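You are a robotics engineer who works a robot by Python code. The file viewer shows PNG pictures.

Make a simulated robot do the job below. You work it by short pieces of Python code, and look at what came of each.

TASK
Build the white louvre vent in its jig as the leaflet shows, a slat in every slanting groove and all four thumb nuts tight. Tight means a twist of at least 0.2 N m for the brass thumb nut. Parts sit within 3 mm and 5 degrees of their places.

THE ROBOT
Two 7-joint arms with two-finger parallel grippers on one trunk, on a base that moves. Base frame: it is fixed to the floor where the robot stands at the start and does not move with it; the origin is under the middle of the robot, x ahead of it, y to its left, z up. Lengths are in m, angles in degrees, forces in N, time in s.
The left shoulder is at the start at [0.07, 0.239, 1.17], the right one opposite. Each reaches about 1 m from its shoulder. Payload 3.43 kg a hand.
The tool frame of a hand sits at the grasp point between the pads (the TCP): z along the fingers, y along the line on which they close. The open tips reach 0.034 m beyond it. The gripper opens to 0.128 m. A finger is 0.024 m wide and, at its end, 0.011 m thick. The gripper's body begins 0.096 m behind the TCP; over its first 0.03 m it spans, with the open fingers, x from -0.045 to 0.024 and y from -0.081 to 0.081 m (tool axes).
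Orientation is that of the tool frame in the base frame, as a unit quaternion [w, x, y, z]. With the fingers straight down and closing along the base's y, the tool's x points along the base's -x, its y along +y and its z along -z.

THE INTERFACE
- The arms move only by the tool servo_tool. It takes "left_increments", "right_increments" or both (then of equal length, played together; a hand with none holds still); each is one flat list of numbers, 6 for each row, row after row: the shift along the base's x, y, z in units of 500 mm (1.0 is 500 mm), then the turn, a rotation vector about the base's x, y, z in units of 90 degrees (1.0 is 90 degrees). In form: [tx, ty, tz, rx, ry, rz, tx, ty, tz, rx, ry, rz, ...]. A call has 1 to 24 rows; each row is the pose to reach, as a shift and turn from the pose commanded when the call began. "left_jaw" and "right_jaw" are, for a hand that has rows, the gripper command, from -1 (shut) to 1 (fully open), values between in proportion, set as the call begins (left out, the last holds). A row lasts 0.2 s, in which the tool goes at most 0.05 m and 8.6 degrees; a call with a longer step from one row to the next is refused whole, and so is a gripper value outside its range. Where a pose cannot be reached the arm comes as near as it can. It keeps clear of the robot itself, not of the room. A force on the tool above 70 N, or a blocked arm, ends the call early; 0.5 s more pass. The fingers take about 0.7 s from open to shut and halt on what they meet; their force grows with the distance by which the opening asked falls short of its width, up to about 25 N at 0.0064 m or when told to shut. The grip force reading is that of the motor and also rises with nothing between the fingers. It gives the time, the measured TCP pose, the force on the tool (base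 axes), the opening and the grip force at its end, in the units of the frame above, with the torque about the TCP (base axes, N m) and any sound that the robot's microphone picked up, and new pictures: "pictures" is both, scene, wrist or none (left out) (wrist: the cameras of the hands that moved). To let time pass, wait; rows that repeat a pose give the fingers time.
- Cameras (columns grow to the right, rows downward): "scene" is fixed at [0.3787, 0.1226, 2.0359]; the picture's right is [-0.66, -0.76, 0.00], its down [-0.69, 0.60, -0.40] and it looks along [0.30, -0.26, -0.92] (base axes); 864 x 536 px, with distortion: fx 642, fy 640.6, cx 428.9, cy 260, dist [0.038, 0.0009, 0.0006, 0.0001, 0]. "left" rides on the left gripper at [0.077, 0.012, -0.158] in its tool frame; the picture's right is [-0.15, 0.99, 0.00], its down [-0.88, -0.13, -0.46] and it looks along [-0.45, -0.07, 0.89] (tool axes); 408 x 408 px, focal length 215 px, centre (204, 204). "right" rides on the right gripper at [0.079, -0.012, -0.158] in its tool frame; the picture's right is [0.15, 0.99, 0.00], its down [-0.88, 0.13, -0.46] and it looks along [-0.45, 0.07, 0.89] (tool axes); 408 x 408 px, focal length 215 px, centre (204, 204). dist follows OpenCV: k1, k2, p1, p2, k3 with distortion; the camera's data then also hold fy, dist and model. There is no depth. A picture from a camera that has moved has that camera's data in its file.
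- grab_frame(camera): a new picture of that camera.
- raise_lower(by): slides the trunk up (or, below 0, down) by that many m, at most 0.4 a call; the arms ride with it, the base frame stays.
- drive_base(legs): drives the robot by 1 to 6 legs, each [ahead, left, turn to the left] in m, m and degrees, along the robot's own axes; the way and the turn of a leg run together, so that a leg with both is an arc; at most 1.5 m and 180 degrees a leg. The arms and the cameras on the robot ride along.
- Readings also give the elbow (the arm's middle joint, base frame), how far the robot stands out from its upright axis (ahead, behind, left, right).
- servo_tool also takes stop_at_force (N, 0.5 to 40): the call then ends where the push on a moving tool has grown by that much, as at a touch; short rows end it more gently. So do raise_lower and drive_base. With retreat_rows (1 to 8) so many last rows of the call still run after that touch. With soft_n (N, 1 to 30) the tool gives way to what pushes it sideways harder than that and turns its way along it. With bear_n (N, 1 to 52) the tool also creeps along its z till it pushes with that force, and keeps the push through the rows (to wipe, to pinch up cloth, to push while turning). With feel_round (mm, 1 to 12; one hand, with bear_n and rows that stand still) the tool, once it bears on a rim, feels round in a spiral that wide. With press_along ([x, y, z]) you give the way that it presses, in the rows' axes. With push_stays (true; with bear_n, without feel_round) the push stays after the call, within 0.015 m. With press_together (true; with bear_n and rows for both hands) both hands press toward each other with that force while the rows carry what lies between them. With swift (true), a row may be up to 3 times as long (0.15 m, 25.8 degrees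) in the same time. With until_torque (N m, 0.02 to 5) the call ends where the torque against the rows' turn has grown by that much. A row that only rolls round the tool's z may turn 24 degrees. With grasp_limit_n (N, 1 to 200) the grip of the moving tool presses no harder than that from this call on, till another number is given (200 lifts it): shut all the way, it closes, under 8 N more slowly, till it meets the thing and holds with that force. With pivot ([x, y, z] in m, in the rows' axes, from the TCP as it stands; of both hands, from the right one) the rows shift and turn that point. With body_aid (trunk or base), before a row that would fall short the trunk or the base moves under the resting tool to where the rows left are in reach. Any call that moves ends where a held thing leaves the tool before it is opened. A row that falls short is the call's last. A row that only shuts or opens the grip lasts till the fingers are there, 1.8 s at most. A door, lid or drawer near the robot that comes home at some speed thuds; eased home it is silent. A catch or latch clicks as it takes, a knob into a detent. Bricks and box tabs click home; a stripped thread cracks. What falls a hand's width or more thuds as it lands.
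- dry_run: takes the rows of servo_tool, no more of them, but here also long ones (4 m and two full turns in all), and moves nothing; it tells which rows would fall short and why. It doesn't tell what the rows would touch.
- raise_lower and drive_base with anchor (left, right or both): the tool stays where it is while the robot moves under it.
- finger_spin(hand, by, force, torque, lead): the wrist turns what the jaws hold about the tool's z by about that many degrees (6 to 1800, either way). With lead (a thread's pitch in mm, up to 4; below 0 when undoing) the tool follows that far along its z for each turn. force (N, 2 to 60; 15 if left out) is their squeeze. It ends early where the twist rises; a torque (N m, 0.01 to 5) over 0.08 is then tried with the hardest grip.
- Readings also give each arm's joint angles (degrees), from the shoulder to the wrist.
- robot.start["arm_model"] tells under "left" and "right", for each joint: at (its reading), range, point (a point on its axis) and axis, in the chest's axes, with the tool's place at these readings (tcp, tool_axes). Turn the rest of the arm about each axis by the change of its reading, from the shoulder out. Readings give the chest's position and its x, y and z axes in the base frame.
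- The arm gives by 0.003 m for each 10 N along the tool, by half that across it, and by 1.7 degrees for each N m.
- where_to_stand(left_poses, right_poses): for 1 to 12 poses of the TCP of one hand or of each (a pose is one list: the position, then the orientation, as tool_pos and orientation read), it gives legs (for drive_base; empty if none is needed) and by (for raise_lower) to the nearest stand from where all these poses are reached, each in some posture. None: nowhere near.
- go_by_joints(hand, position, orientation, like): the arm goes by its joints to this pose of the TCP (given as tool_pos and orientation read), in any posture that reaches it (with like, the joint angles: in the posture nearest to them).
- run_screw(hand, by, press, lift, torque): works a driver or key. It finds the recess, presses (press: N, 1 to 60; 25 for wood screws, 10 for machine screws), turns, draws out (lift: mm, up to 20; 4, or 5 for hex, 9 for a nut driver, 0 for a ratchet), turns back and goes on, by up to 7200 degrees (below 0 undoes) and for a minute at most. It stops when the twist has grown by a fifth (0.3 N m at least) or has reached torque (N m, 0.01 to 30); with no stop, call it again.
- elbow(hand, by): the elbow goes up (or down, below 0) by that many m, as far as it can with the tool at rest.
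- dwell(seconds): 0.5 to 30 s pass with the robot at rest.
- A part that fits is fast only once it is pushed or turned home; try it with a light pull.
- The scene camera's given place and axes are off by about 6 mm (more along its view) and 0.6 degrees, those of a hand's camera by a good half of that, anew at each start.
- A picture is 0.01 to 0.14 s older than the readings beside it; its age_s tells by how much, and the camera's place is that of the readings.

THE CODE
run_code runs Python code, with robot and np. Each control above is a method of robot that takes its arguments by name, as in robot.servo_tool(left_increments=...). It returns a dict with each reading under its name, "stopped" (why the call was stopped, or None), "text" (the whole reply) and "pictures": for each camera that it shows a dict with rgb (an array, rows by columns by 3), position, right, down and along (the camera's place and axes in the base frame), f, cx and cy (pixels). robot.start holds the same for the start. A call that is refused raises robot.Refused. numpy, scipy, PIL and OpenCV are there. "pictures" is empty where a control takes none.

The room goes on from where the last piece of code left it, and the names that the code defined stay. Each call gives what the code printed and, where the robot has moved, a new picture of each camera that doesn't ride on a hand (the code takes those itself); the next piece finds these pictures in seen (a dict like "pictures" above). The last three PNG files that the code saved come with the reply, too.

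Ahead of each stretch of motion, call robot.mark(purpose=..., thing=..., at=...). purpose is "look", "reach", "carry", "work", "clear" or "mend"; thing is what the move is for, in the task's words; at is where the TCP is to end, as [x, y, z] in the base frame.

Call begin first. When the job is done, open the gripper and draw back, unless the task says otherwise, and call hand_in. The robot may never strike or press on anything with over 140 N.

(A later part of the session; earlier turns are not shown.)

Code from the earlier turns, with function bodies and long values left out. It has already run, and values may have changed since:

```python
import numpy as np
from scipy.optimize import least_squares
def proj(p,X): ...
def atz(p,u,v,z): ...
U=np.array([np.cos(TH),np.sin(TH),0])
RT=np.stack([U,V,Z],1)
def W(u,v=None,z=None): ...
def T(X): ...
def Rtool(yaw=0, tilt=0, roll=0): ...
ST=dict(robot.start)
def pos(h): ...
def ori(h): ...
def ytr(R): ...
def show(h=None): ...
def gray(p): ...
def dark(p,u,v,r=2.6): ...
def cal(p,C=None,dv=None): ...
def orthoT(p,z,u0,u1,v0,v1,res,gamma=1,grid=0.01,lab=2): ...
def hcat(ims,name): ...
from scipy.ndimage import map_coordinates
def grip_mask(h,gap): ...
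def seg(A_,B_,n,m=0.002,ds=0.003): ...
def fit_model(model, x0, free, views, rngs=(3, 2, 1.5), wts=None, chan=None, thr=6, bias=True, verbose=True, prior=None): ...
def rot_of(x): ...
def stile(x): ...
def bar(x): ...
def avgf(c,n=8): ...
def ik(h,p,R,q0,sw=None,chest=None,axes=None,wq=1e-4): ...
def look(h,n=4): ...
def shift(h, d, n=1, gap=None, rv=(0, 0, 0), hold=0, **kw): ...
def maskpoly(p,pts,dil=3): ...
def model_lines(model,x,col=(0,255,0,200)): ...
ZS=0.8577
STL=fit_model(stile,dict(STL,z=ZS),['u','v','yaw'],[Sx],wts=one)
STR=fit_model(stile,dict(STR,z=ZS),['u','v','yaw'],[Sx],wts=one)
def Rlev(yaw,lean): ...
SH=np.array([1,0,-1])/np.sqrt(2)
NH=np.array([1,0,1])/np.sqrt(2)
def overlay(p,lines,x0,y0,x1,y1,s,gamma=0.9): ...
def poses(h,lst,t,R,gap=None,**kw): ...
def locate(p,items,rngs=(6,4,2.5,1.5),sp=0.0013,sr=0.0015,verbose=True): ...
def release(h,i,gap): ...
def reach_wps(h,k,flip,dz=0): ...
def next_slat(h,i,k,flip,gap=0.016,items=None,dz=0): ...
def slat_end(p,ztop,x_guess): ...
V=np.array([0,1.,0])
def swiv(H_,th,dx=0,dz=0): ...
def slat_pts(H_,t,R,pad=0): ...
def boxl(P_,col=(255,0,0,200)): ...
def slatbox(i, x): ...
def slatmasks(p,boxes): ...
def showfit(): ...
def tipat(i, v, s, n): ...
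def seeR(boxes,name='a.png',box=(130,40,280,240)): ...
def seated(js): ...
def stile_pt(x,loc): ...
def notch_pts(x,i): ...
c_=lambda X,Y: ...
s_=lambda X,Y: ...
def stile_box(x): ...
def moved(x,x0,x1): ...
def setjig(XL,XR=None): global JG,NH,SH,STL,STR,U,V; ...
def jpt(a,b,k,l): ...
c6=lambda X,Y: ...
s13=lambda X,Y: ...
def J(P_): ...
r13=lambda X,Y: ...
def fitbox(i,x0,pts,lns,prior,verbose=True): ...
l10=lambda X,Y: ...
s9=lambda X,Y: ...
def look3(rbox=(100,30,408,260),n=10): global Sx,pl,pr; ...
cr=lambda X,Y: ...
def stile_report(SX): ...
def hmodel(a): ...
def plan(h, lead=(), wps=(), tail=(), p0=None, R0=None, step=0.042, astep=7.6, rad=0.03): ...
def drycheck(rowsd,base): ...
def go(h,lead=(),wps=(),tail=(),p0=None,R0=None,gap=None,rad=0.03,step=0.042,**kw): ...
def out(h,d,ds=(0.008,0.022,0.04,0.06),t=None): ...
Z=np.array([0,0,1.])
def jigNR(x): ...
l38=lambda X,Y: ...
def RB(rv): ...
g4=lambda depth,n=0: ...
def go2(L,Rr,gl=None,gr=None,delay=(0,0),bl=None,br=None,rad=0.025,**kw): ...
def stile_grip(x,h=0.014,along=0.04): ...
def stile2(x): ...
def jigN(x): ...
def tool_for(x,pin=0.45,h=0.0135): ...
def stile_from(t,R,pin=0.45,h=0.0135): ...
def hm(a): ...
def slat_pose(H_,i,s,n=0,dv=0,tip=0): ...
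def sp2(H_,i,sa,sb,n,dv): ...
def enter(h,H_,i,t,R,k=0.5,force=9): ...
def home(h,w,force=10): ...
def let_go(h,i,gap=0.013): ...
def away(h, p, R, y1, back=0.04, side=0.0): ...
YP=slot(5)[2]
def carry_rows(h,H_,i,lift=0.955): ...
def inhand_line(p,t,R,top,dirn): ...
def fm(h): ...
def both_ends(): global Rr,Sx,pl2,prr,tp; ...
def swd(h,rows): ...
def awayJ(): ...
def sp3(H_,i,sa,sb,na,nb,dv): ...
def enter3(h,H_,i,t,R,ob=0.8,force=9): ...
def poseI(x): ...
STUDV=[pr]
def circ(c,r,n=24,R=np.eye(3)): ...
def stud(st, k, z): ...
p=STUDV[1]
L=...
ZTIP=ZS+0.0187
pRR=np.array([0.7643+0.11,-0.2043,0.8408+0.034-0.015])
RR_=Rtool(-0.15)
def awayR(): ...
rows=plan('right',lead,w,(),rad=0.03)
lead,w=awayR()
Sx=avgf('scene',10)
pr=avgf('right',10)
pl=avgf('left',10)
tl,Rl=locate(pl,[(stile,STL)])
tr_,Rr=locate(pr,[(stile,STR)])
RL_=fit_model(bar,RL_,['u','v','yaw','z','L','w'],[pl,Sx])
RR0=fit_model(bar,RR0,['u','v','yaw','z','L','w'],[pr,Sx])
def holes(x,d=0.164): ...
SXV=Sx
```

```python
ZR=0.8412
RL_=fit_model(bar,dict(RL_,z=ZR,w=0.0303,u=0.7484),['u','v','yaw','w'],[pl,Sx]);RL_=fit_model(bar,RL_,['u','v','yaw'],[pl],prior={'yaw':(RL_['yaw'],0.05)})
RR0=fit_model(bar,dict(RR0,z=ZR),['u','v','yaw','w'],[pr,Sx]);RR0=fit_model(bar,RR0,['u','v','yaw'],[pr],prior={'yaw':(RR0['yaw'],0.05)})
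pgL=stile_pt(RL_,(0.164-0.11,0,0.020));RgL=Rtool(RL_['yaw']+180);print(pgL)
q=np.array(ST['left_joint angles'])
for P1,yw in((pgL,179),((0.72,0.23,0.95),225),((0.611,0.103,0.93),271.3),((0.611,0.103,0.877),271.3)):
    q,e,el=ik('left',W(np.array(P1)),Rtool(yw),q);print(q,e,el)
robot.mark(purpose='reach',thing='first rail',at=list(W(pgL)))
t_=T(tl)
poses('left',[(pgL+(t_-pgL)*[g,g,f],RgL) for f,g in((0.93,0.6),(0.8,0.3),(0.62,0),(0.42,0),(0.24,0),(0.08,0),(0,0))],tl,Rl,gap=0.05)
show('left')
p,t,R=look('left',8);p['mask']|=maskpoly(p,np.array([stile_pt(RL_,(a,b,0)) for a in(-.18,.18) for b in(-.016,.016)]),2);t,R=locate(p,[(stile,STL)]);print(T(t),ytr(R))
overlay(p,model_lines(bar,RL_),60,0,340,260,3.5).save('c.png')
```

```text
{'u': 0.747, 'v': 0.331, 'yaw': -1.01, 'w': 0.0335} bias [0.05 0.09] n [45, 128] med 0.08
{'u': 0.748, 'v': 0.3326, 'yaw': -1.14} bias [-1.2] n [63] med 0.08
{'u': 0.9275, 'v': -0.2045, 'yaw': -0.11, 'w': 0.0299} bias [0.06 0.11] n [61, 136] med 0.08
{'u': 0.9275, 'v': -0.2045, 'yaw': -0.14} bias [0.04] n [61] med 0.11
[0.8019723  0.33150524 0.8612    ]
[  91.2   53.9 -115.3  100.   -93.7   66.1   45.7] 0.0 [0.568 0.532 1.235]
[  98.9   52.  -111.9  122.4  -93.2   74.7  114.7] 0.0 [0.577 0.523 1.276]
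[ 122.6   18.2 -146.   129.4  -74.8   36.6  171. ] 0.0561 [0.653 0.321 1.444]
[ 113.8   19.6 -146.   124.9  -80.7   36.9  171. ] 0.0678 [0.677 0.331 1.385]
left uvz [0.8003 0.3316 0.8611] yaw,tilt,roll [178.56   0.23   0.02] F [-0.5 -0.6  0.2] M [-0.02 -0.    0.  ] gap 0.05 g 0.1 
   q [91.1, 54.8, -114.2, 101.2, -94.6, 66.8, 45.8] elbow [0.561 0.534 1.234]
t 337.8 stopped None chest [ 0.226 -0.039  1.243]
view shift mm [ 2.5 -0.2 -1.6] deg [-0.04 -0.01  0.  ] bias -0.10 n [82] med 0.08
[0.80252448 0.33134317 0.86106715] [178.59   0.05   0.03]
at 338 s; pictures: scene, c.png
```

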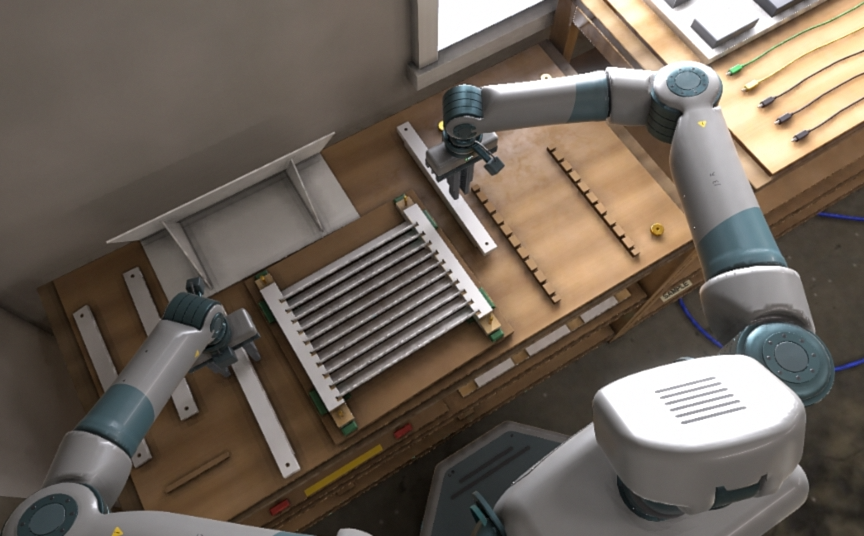

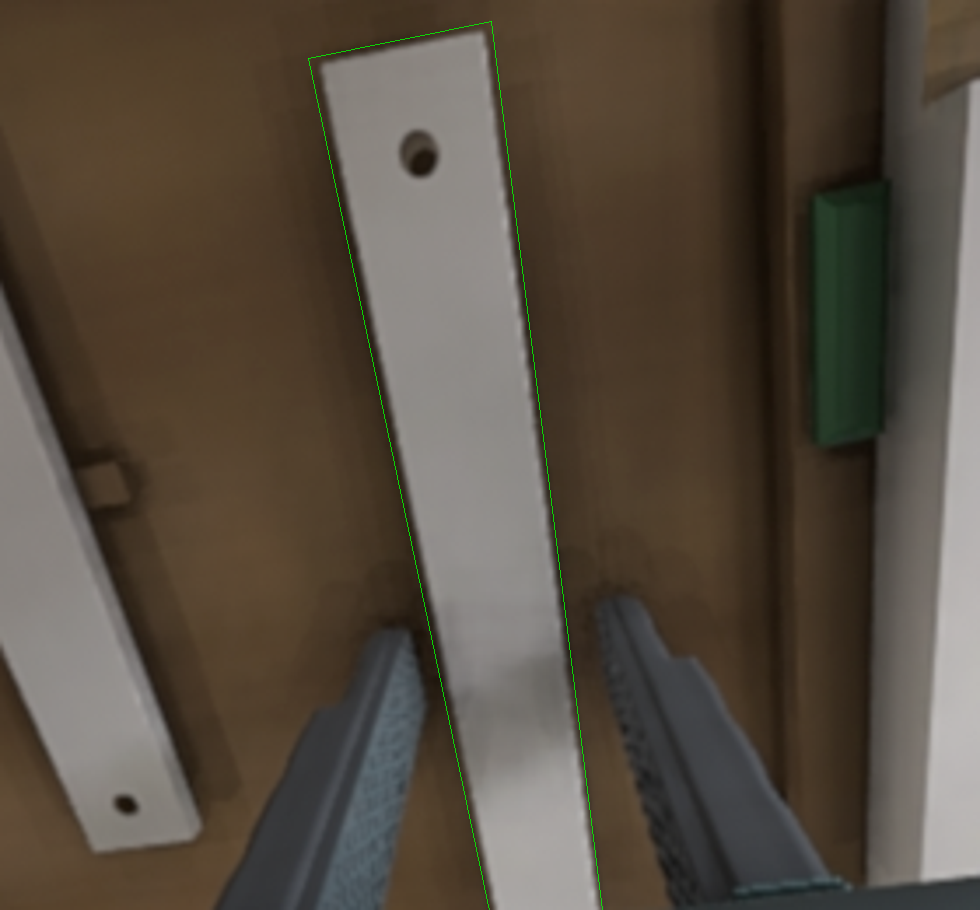

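```python
shift('left',(0,0,0),gap=0);show('left')
def barv(x):
    sg,o,R=bar(x);return [sg[0],sg[2],sg[1 if x['A']>0 else 3]],o,R
def holefit(p,c,R=np.eye(3),r=0.0035):
    # fits the rim of a dark hole in the plane through c; returns its centre (bench frame)
    c=np.array(c,float);a=np.linspace(0,2*np.pi,24,endpoint=False);N=np.stack([np.cos(a),np.sin(a),0*a],1)@R.T;D=np.stack([-np.sin(a),np.cos(a),0*a],1)@R.T;q=cal(p)
    g=gray(p)
    for it in range(3):
        rs=np.linspace(r-0.002,r+0.002,41);E=[]
        for n in N:
            uv=proj(q,W(c+rs[:,None]*n));I=map_coordinates(g,[uv[:,1],uv[:,0]],order=3,mode='nearest');G=I[4:]-I[:-4];k=G.argmax();w=np.clip(G-0.5*G[k],0,None)*(np.abs(np.arange(len(G))-k)<8);E.append((w*rs[2:-2]).sum()/max(w.sum(),1e-9))
        E=np.array(E);s=least_squares(lambda x:(x[0]*np.cos(a)+x[1]*np.sin(a)+x[2]-E)*1e3,[0,0,r],loss='cauchy',f_scale=0.15,x_scale=1e-3);c=c+R@[s.x[0],s.x[1],0];r=s.x[2]
    return c,r,np.median(np.abs(s.fun))
def rail_in_hand(h,x,st,A,d=0.164):
    p,t,R=look(h,10);m0=p['mask'].copy();p['mask']=m0|maskpoly(p,np.array([stile_pt(x,(a,b,0)) for a in(-.18,.18) for b in(-.017,.017)]),2);t,R=locate(p,[(stile,st)]);p['mask']=m0;print(T(t),ytr(R))
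    x=fit_model(barv,dict(x,A=A),['u','v','yaw','w'],[p],rngs=(5,3,1.5),bias=False)
    c,r,m=holefit(p,stile_pt(x,(A*d,0,0)));print('hole',c.round(4),r,m,'model',stile_pt(x,(A*d,0,0)).round(4))
    ex=rot_of(x)[:,0]*A;H_=dict(A=(W(c)-t)@R,B=(W(c-2*d*ex)-t)@R,up=W(rot_of(x)[:,2])@R,pic=p,w=x['w'],x=x);print('A',H_['A'].round(4),'B',H_['B'].round(4),'up',H_['up'].round(4))
    overlay(p,model_lines(barv,x)+[(circ(c,r),(255,0,0,200))],110,0,300,220,4.5).save('c.png');return H_
HRL=rail_in_hand('left',dict(RL_,w=0.030),STL,1)
```

```text
left uvz [0.8005 0.3316 0.8608] yaw,tilt,roll [178.56   0.24  -0.1 ] F [ 1.3 -0.8  2.1] M [-0.02  0.08  0.01] gap 0.0295 g 25.0 
   q [90.4, 54.6, -114.3, 100.8, -94.9, 66.1, 45.7] elbow [0.564 0.534 1.237]
t 338.9 stopped None chest [ 0.228 -0.039  1.25 ]
view shift mm [ 2.5 -0.2 -1.8] deg [-0.03 -0.02 -0.01] bias -0.11 n [81] med 0.08
[0.80276802 0.33138647 0.86059195] [178.6    0.05  -0.03]
{'u': 0.7474, 'v': 0.3321, 'yaw': -1.18, 'w': 0.0304} bias [0.] n [58] med 0.09
hole [0.912  0.3289 0.8412] 0.003671619973365514 0.030419828059004027 model [0.9113 0.3287 0.8412]
A [ 0.1092 -0.0002  0.0195] B [-0.2188  0.0011  0.0192] up [ 0.0009  0.0004 -1.    ]
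at 339 s; pictures: scene, c.png
```

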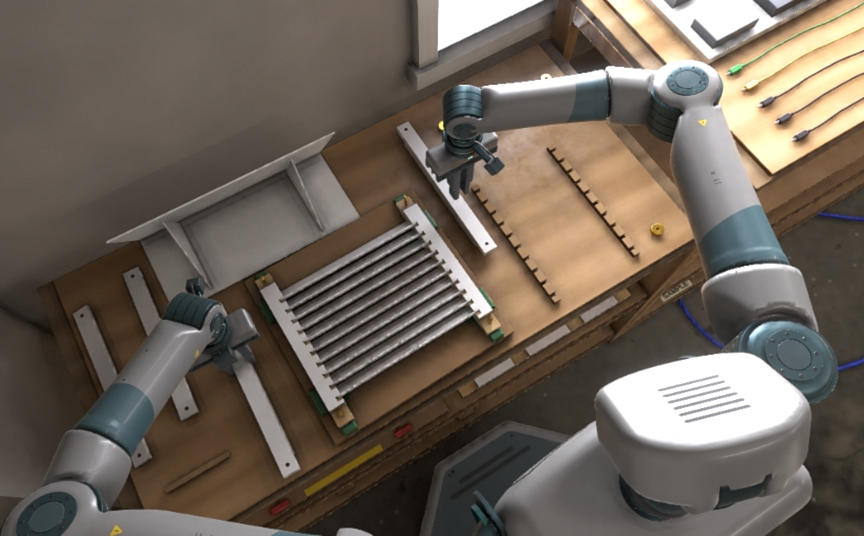

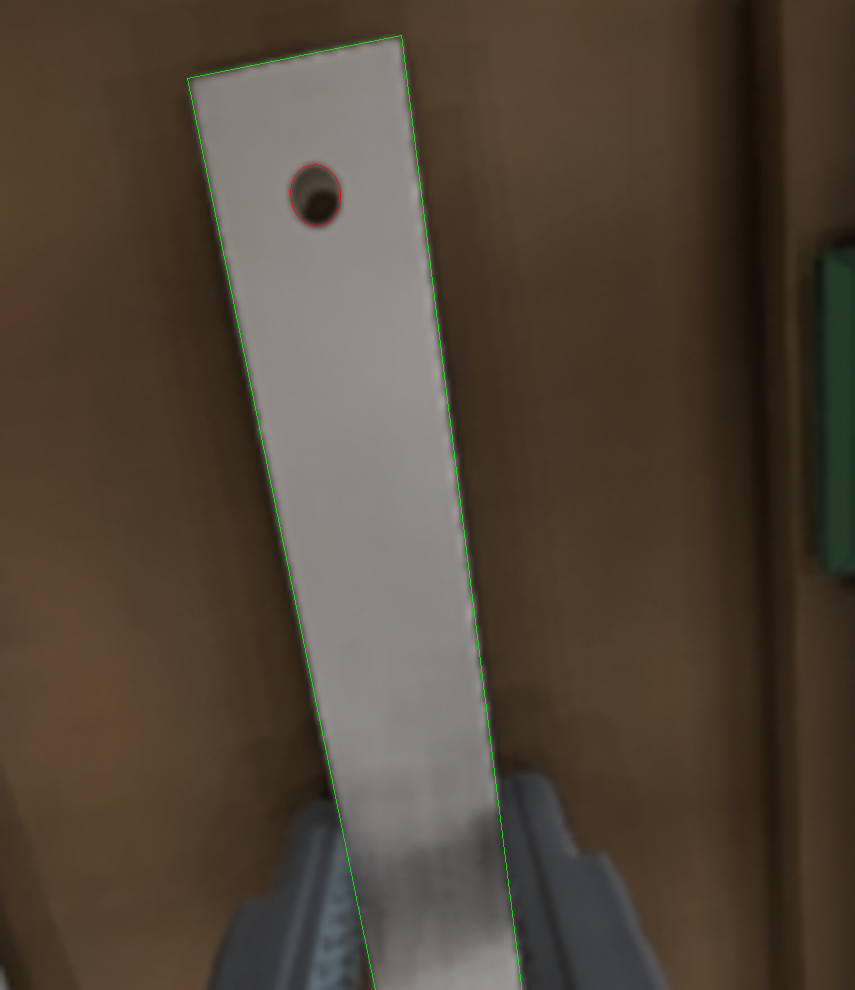

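```python
def frame(ex,up):
    ex=ex/np.linalg.norm(ex);ez=up-ex*(up@ex);ez/=np.linalg.norm(ez);return np.stack([ex,np.cross(ez,ex),ez],1)
def bar_pose(H_,sa,sb,za,zb,da=(0,0),db=(0,0),lev=0.016):
    # puts the lower mouths of the holes over the studs sa, sb; za, zb: height of the top face there; da, db: offsets (U,V) in mm
    a=np.array([sa[0],sa[1],za-lev])+(da[0]*U+da[1]*V)/1e3;b=np.array([sb[0],sb[1],zb-lev])+(db[0]*U+db[1]*V)/1e3
    Rb=frame(a-b,Z)@frame(H_['A']-H_['B'],H_['up']).T;A_=H_['A']-lev*H_['up'];return a-Rb@A_,RT@Rb
def bar_pts(H_,t,R,th=0.032,e=0.016):
    F=frame(H_['A']-H_['B'],H_['up']);w=H_['w']/2
    return T(t+np.array([c+F@[s*e,y,-z] for c,s in((H_['A'],1),(H_['B'],-1)) for z in(0,th) for y in(w,-w)])@R.T)
def bar_where(H_,t,R,sa,sb,lev=0.016):
    o=[]
    for nm,s in(('A',sa),('B',sb)):
        c=T(t+R@(H_[nm]-lev*H_['up']));d=c-s;o.append((d@U*1e3,d@V*1e3,(c[2]-ZTIP)*1e3,(c[2]+lev-ZS)*1e3));print('  hole %s: dU %.1f dV %.1f, mouth over tip %.1f, top over stile %.1f'%(nm,*o[-1]),end='')
    F=RT.T@R@frame(H_['A']-H_['B'],H_['up']);print('  roll %.2f'%np.degrees(F[:,2]@U if abs(F[:,0]@V)>0.7 else F[:,2]@V));return np.array(o)
sNR,sNL,sFR,sFL=stud(STR,-1,ZS),stud(STL,-1,ZS),stud(STR,1,ZS),stud(STL,1,ZS)
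p,R=bar_pose(HRL,sNR,sNL,ZTIP+0.016+0.005,ZTIP+0.016+0.011);print(p,ytr(R))
t_=T(pos('left'));lead=out('left',Z,(0.008,0.024,0.048,0.074))
w=[(t_+[-0.004,-0.008,0.097],Rtool(177)),(np.array([0.745,0.225,0.965]),Rtool(150)),(np.array([0.68,0.11,0.965]),Rtool(120)),(p+[0.008,0.012,0.042],Rtool(94)),(p+[0,0,0.022],R)]
tail=[(p+[0,0,0.011],R),(p+[0,0,0.004],R),(p,R)]
rows=plan('left',lead,w,tail,rad=0.02);print(swd('left',rows),len(rows))
q=np.array(ST['left_joint angles'])
for p_,R_ in rows[::2]:
    P_=bar_pts(HRL,p_,R_);q,e,el=ik('left',p_,R_,q);print(T(p_).round(3),P_.min(0).round(3),P_.max(0).round(3),el,q)
drycheck({'left':rows},{'left':(pos('left'),ori('left'))})
```

```text
[ 0.61423305 -0.00692474  0.91877978] [91.09 -0.05  1.  ]
[0.542 0.538 0.533 0.529 0.512 0.495 0.476 0.459 0.444 0.428 0.415 0.404 0.396 0.39  0.387 0.389 0.393 0.395 0.396 0.397] 20
[0.8   0.332 0.869] [0.566 0.313 0.817] [0.926 0.351 0.85 ] [0.565 0.535 1.24 ] [  90.6   54.6 -114.3  100.9  -94.4   66.6   45.6]
[0.8   0.332 0.909] [0.566 0.313 0.857] [0.926 0.351 0.89 ] [0.558 0.541 1.257] [  94.4   55.8 -113.2  102.8  -92.    70.4   45.3]
[0.79  0.312 0.958] [0.555 0.284 0.907] [0.917 0.351 0.939] [0.557 0.541 1.28 ] [  99.    55.9 -111.7  107.1  -89.2   75.2   43.9]
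[0.763 0.259 0.962] [0.537 0.201 0.911] [0.886 0.355 0.943] [0.574 0.526 1.284] [  99.3   52.8 -111.3  114.3  -90.4   75.3   39.8]
[0.734 0.206 0.965] [0.533 0.122 0.913] [0.846 0.352 0.946] [0.598 0.503 1.288] [  99.2   48.3 -110.8  120.5  -91.6   75.2   36.1]
[0.701 0.148 0.965] [0.538 0.042 0.913] [0.793 0.337 0.946] [0.63  0.466 1.29 ] [  98.7   41.8 -110.   125.8  -92.9   74.9   33. ]
[0.67  0.091 0.964] [ 0.554 -0.028  0.913] [0.737 0.31  0.945] [0.663 0.417 1.291] [  97.9   33.9 -109.   129.2  -93.9   74.7   30. ]
[0.636 0.03  0.962] [ 0.578 -0.096  0.91 ] [0.673 0.264 0.943] [0.695 0.35  1.29 ] [  96.9   24.1 -107.8  130.7  -94.8   74.6   26.3]
[ 0.614 -0.007  0.941] [ 0.593 -0.132  0.887] [0.632 0.229 0.926] [0.711 0.298 1.275] [  94.7   16.8 -108.7  129.8  -97.2   74.8   24.1]
[ 0.614 -0.007  0.923] [ 0.593 -0.132  0.869] [0.632 0.229 0.908] [0.712 0.296 1.261] [  92.9   16.6 -110.2  129.1  -99.6   74.2   24.4]
at 339 s; pictures: scene
```

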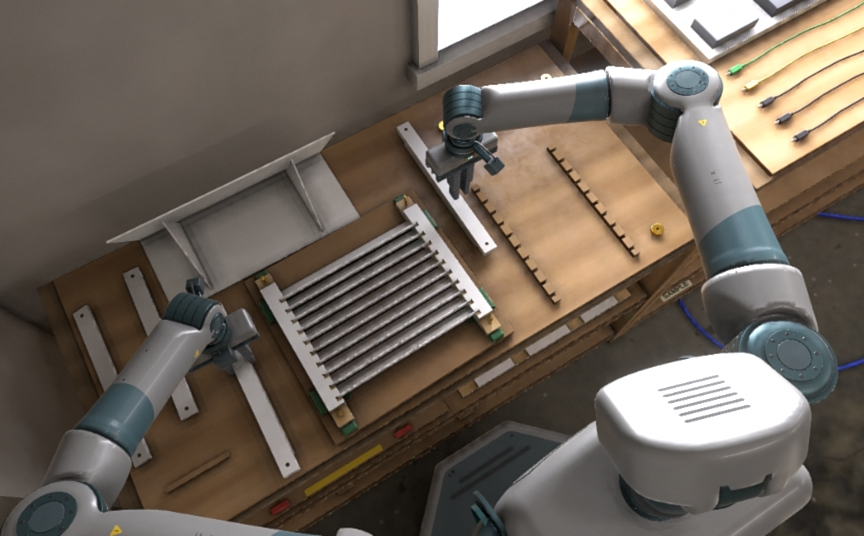

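```python
tail=[(p+[0,0,0.012],R),(p+[0,0,0.006],R)]
robot.mark(purpose='carry',thing='first rail',at=list(W(p-[0,0,0.04])))
go('left',lead,w,tail,rad=0.02);show('left')
def see_bar(h,H_,items,n=10,th=0.032):
    p,t,R=look(h,n);m0=p['mask'].copy();p['mask']=m0|maskpoly(p,bar_pts(H_,t,R,th),4);t,R=locate(p,items);p['mask']=m0;print(T(t),ytr(R));return p,t,R
pl,tl,Rl=see_bar('left',HRL,[(stile,STR)]);bar_where(HRL,tl,Rl,sNR,sNL)
Sx=avgf('scene',12)
P_=bar_pts(HRL,tl,Rl)
hcat([overlay(pl,boxl(P_)+model_lines(stile,STR)+[(circ(T(tl+Rl@HRL['A']),0.0037),(255,0,0,200))],60,0,300,240,3.6),overlay(Sx,boxl(P_),290,290,530,450,4.2)],'c.png')
```

```text
left uvz [ 0.6138 -0.0059  0.9272] yaw,tilt,roll [91.35  0.05  1.14] F [ 0.1 -0.3 -2.9] M [-0.15 -0.02  0.02] gap 0.0295 g 24.8 
   q [93.0, 17.0, -109.3, 130.0, -99.9, 75.2, 25.2] elbow [0.706 0.298 1.261]
t 344.0 stopped None chest [ 0.228 -0.039  1.252]
view shift mm [ 1.  -1.7 -1.4] deg [-0.02  0.02 -0.04] bias 0.17 n [62] med 0.13
[ 0.61474989 -0.00837094  0.92531808] [91.43  0.21  1.08]
  hole A: dU 1.3 dV -1.4, mouth over tip 11.4, top over stile 46.1  hole B: dU -0.7 dV -2.2, mouth over tip 17.8, top over stile 52.5  roll -0.26
at 344 s; pictures: scene, c.png
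```

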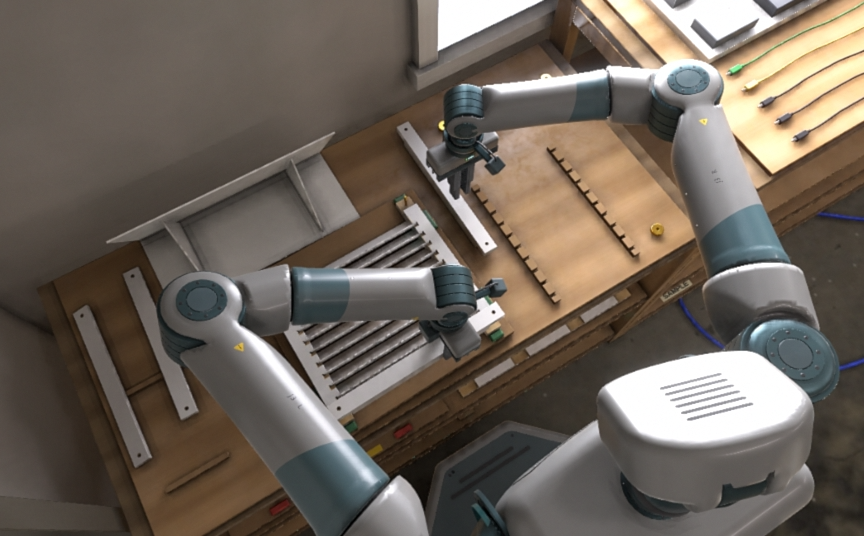

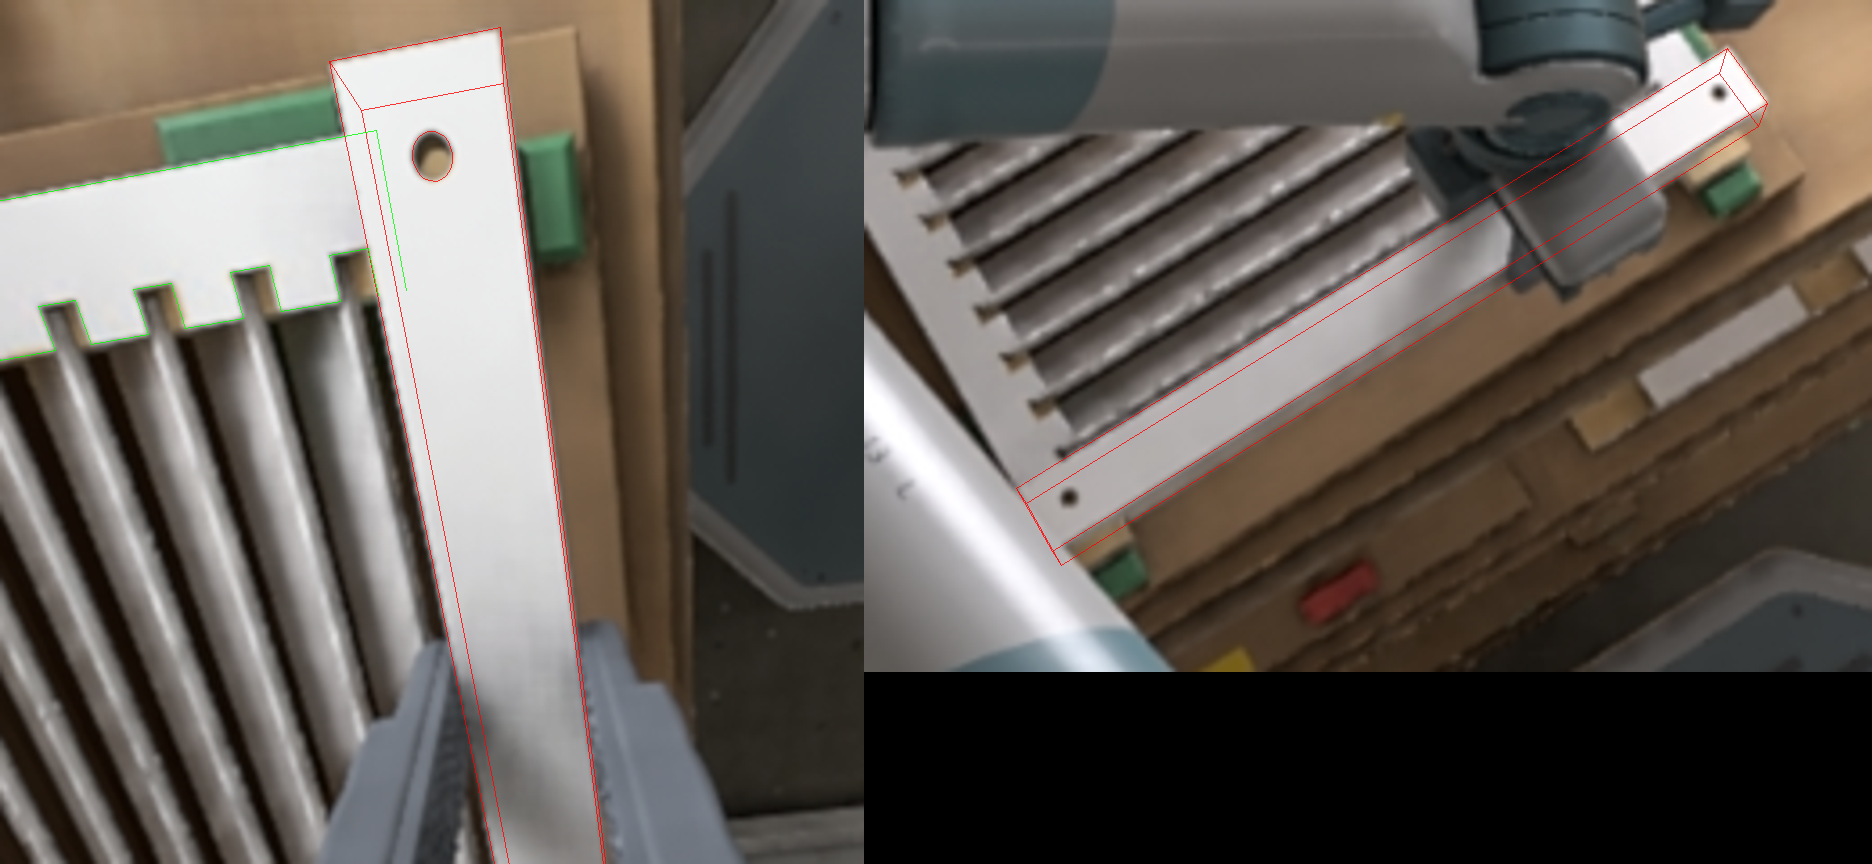

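```python
def recheck(p,t,R,H_,Sx,sa,sb,lev=0.016):
    Fb=RT.T@R@frame(H_['A']-H_['B'],H_['up']);c0=T(t+R@H_['A']);c,r,m=holefit(p,c0,Fb);print('hand cam: hole A off model (U,V) mm',((c-c0)@U*1e3).round(2),((c-c0)@V*1e3).round(2),'r',round(r,5),m)
    q=cal(Sx);o={}
    for nm,s in(('A',sa),('B',sb)):
        c0=T(t+R@H_[nm]);uv=proj(q,W(c0))[0];d=dark(Sx,*uv,3.4);d=dark(Sx,*d,3.4);c=T(atz(q,*d,c0[2]));o[nm]=np.array([(c-c0)@U,(c-c0)@V])*1e3;print('scene: hole',nm,'off model (U,V) mm',o[nm].round(2))
    return o
recheck(pl,tl,Rl,HRL,Sx,sNR,sNL)
# the scene camera's own bias at the two stiles, from the picture with both arms clear
for st in(STL,STR):
    x=fit_model(stile,st,['u','v','yaw'],[SXV],verbose=False);print([((stud(x,k,ZS)-stud(st,k,ZS))[:2]*1e3).round(2) for k in(1,-1)])
# rail edges in the hand camera
c0=T(tl+Rl@(HRL['A']+HRL['B'])/2);ex=T(Rl@(HRL['B']-HRL['A']));xr=dict(u=c0[0],v=c0[1],z=c0[2],yaw=np.degrees(np.arctan2(ex[1],ex[0])),pitch=-np.degrees(np.arcsin(ex[2]/0.328)),L=0.36,w=0.0304,A=-1)
pl['mask']=pl['mask']|maskpoly(pl,np.array([stile_pt(STR,(a,b,0)) for a in(-.14,.14) for b in(-.017,.017)]),2)
x2=fit_model(barv,xr,['u','v','yaw','w'],[pl],rngs=(2.5,1.5),bias=False);print(xr)
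```

```text
hand cam: hole A off model (U,V) mm 0.01 0.05 r 0.00361 0.05383686048160072
scene: hole A off model (U,V) mm [ 0.36 -0.8 ]
scene: hole B off model (U,V) mm [ 0.29 -0.28]
[array([0.11, 0.03]), array([ 0.12, -0.44])]
[array([ 0.65, -0.04]), array([ 0.66, -0.47])]
{'u': 0.6132, 'v': 0.0469, 'yaw': 91.61, 'w': 0.0303} bias [0.] n [51] med 0.06
{'u': np.float64(0.6129829457969449), 'v': np.float64(0.04670619871499162), 'z': np.float64(0.9069963290416317), 'yaw': np.float64(91.65228759043396), 'pitch': np.float64(-1.1175292385746496), 'L': 0.36, 'w': 0.0304, 'A': -1}
at 344 s; pictures: none, as the robot has not moved
```

```python
def bp(H_,sa,sb,a,b,da=(0,0),db=(0,0),lev=0.016): return bar_pose(H_,sa,sb,ZTIP+lev+a/1e3,ZTIP+lev+b/1e3,da,db,lev)
robot.mark(purpose='work',thing='first rail onto its studs',at=list(W(bp(HRL,sNR,sNL,-34.7,-34.7)[0])))
poses('left',[bp(HRL,sNR,sNL,a,b) for a,b in((7,13),(3.5,9),(1.2,6.5),(-1,4.5),(-3.5,2.2),(-5.5,0),(-7.5,-3),(-9.5,-7))],tl,Rl,stop_at_force=4);show('left')
pl,tl,Rl=see_bar('left',HRL,[(stile,STR)]);bar_where(HRL,tl,Rl,sNR,sNL);Sx=avgf('scene',12);recheck(pl,tl,Rl,HRL,Sx,sNR,sNL)
P_=bar_pts(HRL,tl,Rl);c=proj(cal(Sx),W(sNL))[0].round().astype(int)
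hcat([overlay(pl,[(circ(T(tl+Rl@HRL['A']),0.0037),(255,0,0,200))],140,5,220,85,9),overlay(Sx,boxl(P_),c[0]-25,c[1]-25,c[0]+25,c[1]+25,14)],'c.png')
```

```text
left uvz [ 0.6138 -0.0062  0.9041] yaw,tilt,roll [90.94 -0.12  0.4 ] F [ 0.4  0.7 -2.4] M [-0.15 -0.02  0.  ] gap 0.0295 g 24.8 
   q [91.3, 17.2, -111.1, 129.4, -102.6, 73.7, 24.7] elbow [0.71  0.299 1.245]
t 346.5 stopped None chest [ 0.226 -0.039  1.248]
view shift mm [-0.6 -1.5 -1.7] deg [-0.02  0.02 -0.06] bias 0.26 n [55] med 0.10
[ 0.6140767  -0.00703826  0.90386878] [91.03 -0.1   0.54]
  hole A: dU -0.3 dV -0.4, mouth over tip -9.0, top over stile 25.7  hole B: dU 0.0 dV -1.2, mouth over tip -5.7, top over stile 29.0  roll 0.07
hand cam: hole A off model (U,V) mm -0.02 -0.07 r 0.0035 0.04426927227751064
scene: hole A off model (U,V) mm [ 0.15 -0.27]
scene: hole B off model (U,V) mm [-0.06 -0.34]
at 347 s; pictures: scene, c.png
```

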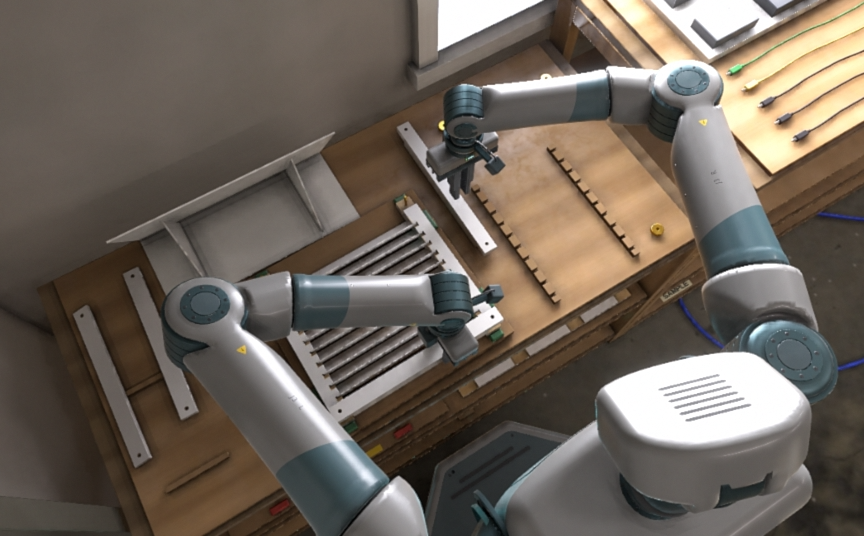

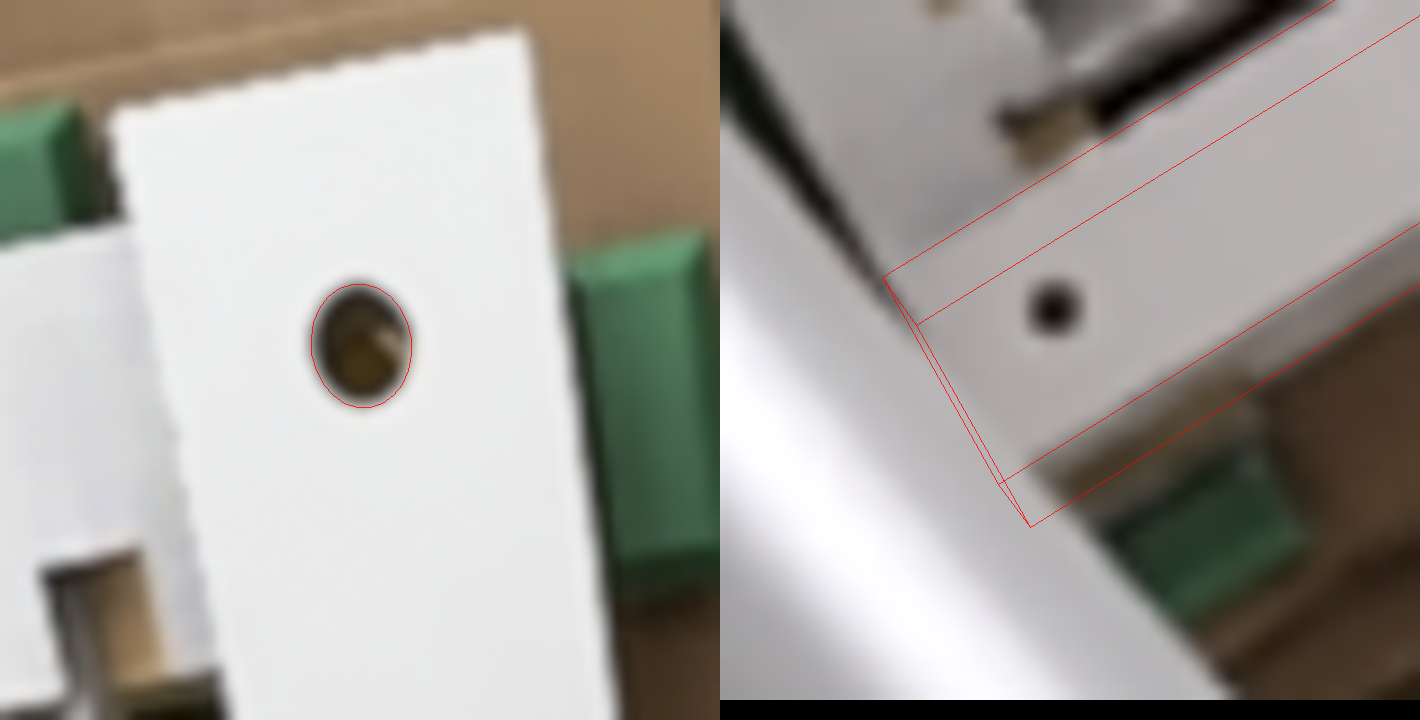

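```python
poses('left',[bp(HRL,sNR,sNL,a,b,(-0.2,0.4),(-0.2,0.4)) for a,b in((-12,-10.5),(-16,-15.5),(-19,-19),(-22,-22),(-26,-26),(-30,-30),(-33,-33),(-35,-35),(-36.5,-36.5))],tl,Rl,stop_at_force=10);show('left')
pl,tl,Rl=see_bar('left',HRL,[(stile,STR)]);bar_where(HRL,tl,Rl,sNR,sNL);Sx=avgf('scene',12)
P_=bar_pts(HRL,tl,Rl);c=proj(cal(Sx),W(sNL))[0].round().astype(int)
hcat([overlay(pl,[(circ(T(tl+Rl@HRL['A']),0.0037),(255,0,0,200))],90,0,300,220,4,1.2),overlay(Sx,boxl(P_),c[0]-25,c[1]-25,c[0]+25,c[1]+25,14)],'c.png')
```

```text
left uvz [ 0.6147 -0.0057  0.8853] yaw,tilt,roll [91.1   0.03  0.57] F [-0.7  0.1 -0.8] M [-0.08 -0.01  0.05] gap 0.0295 g 25.0 
   q [89.1, 17.2, -112.4, 128.5, -105.3, 73.5, 24.7] elbow [0.708 0.299 1.23 ]
t 348.7 stopped stopped in row 8 (left hand): the force on the tool changed by as much as was asked; the commanded pose now lies on the row's line, as far along as the tool got chest [ 0.226 -0.039  1.247]
view shift mm [ 0.4 -2.  -1.6] deg [-0.02  0.01 -0.06] bias 0.16 n [49] med 0.14
[ 0.61466618 -0.00622397  0.88466922] [91.07  0.01  0.56]
  hole A: dU 0.5 dV 0.4, mouth over tip -28.3, top over stile 6.4  hole B: dU 0.5 dV -0.4, mouth over tip -24.8, top over stile 9.9  roll -0.05
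at 349 s; pictures: scene, c.png
```

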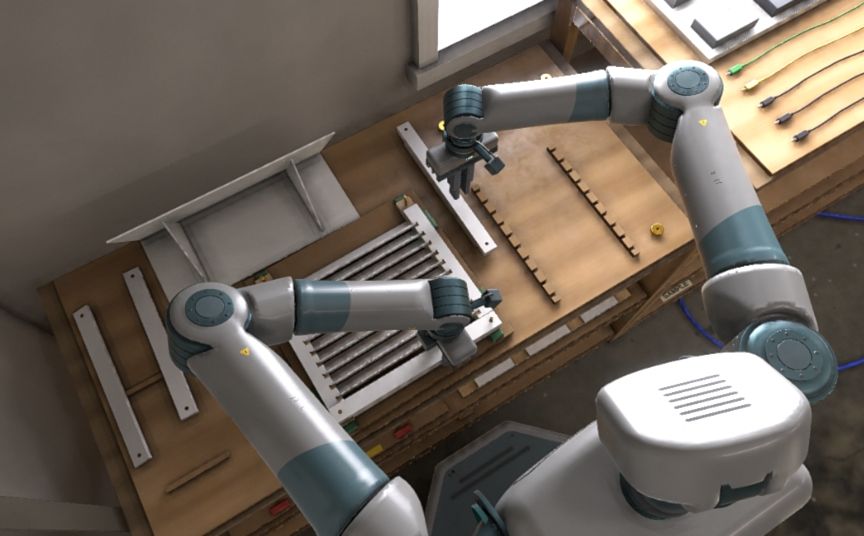

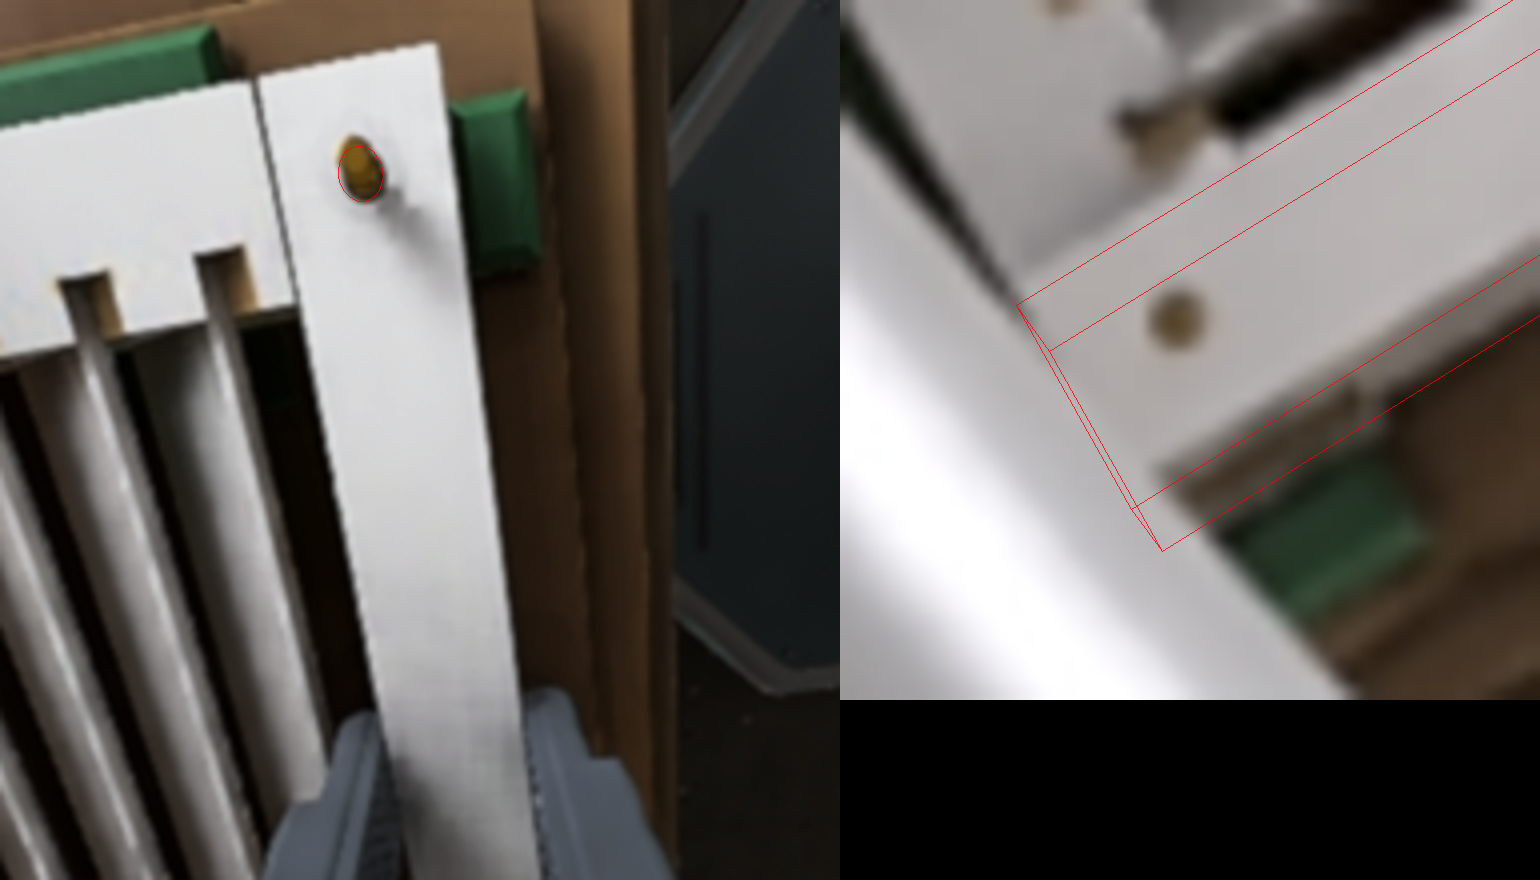

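```python
pl['mask']=grip_mask('left',ST['left_finger_gap'])
c0=T(tl+Rl@(HRL['A']+HRL['B'])/2);xr=dict(u=c0[0],v=c0[1],z=c0[2]+0.002,yaw=91.3,pitch=-2.3,L=0.36,w=0.0303,A=-1)
def bars(x):
    sg,o,R=bar(x);return [seg((0.03,0.01515,0),(0.175,0.01515,0),(0,1,0),0.003,0.004),seg((0.02,-0.01515,0),(0.14,-0.01515,0),(0,-1,0),0.003,0.004)],o,R
x2=fit_model(barv,xr,['u','v','yaw','z','pitch'],[pl],rngs=(3,2,1.5),bias=False,prior={'yaw':(91.3,0.1)})
print([((h_[2]-ZS)*1e3).round(1) for h_ in holes(x2)],[(h_-s)[:2].round(4) for h_,s in zip(holes(x2),(sNL,sNR))])
c=proj(cal(Sx),W(sNL))[0].round().astype(int)
def railbox(zb,za=0.002):
    a=sNR+[0,0,za];b=sNL+[0,0,zb];F=frame(a-b,Z);L=[]
    pts=[b+F@[x,y,z] for x,y,z in((-.016,-.015,0),(-.016,.015,0),(0.1,.015,0),(0.1,-.015,0),(-.016,-.015,0),(-.016,-.015,-.016),(.016,-.015,-.016),(.016,-.015,-.032),(0.1,-.015,-.032))]
    return [(W(np.array(pts)),(255,0,0,200))]
Sx=avgf('scene',24)
hcat([overlay(Sx,railbox(0.016)+model_lines(stile2,STL),c[0]-18,c[1]-22,c[0]+27,c[1]+23,20,0.8),overlay(Sx,[],c[0]-18,c[1]-22,c[0]+27,c[1]+23,20,0.8)],'b.png')
overlay(pl,model_lines(barv,x2)+model_lines(stile,STR),130,0,230,100,9,1.3).save('c.png')
```

```text
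{'u': 0.6132, 'v': 0.0476, 'yaw': 91.2, 'z': 0.8717, 'pitch': -4.58} bias [-0.] n [57] med 0.12
[np.float64(27.1), np.float64(0.9)] [array([ 0.0008, -0.0021]), array([ 0.0002, -0.0003])]
at 349 s; pictures: b.png, c.png
```

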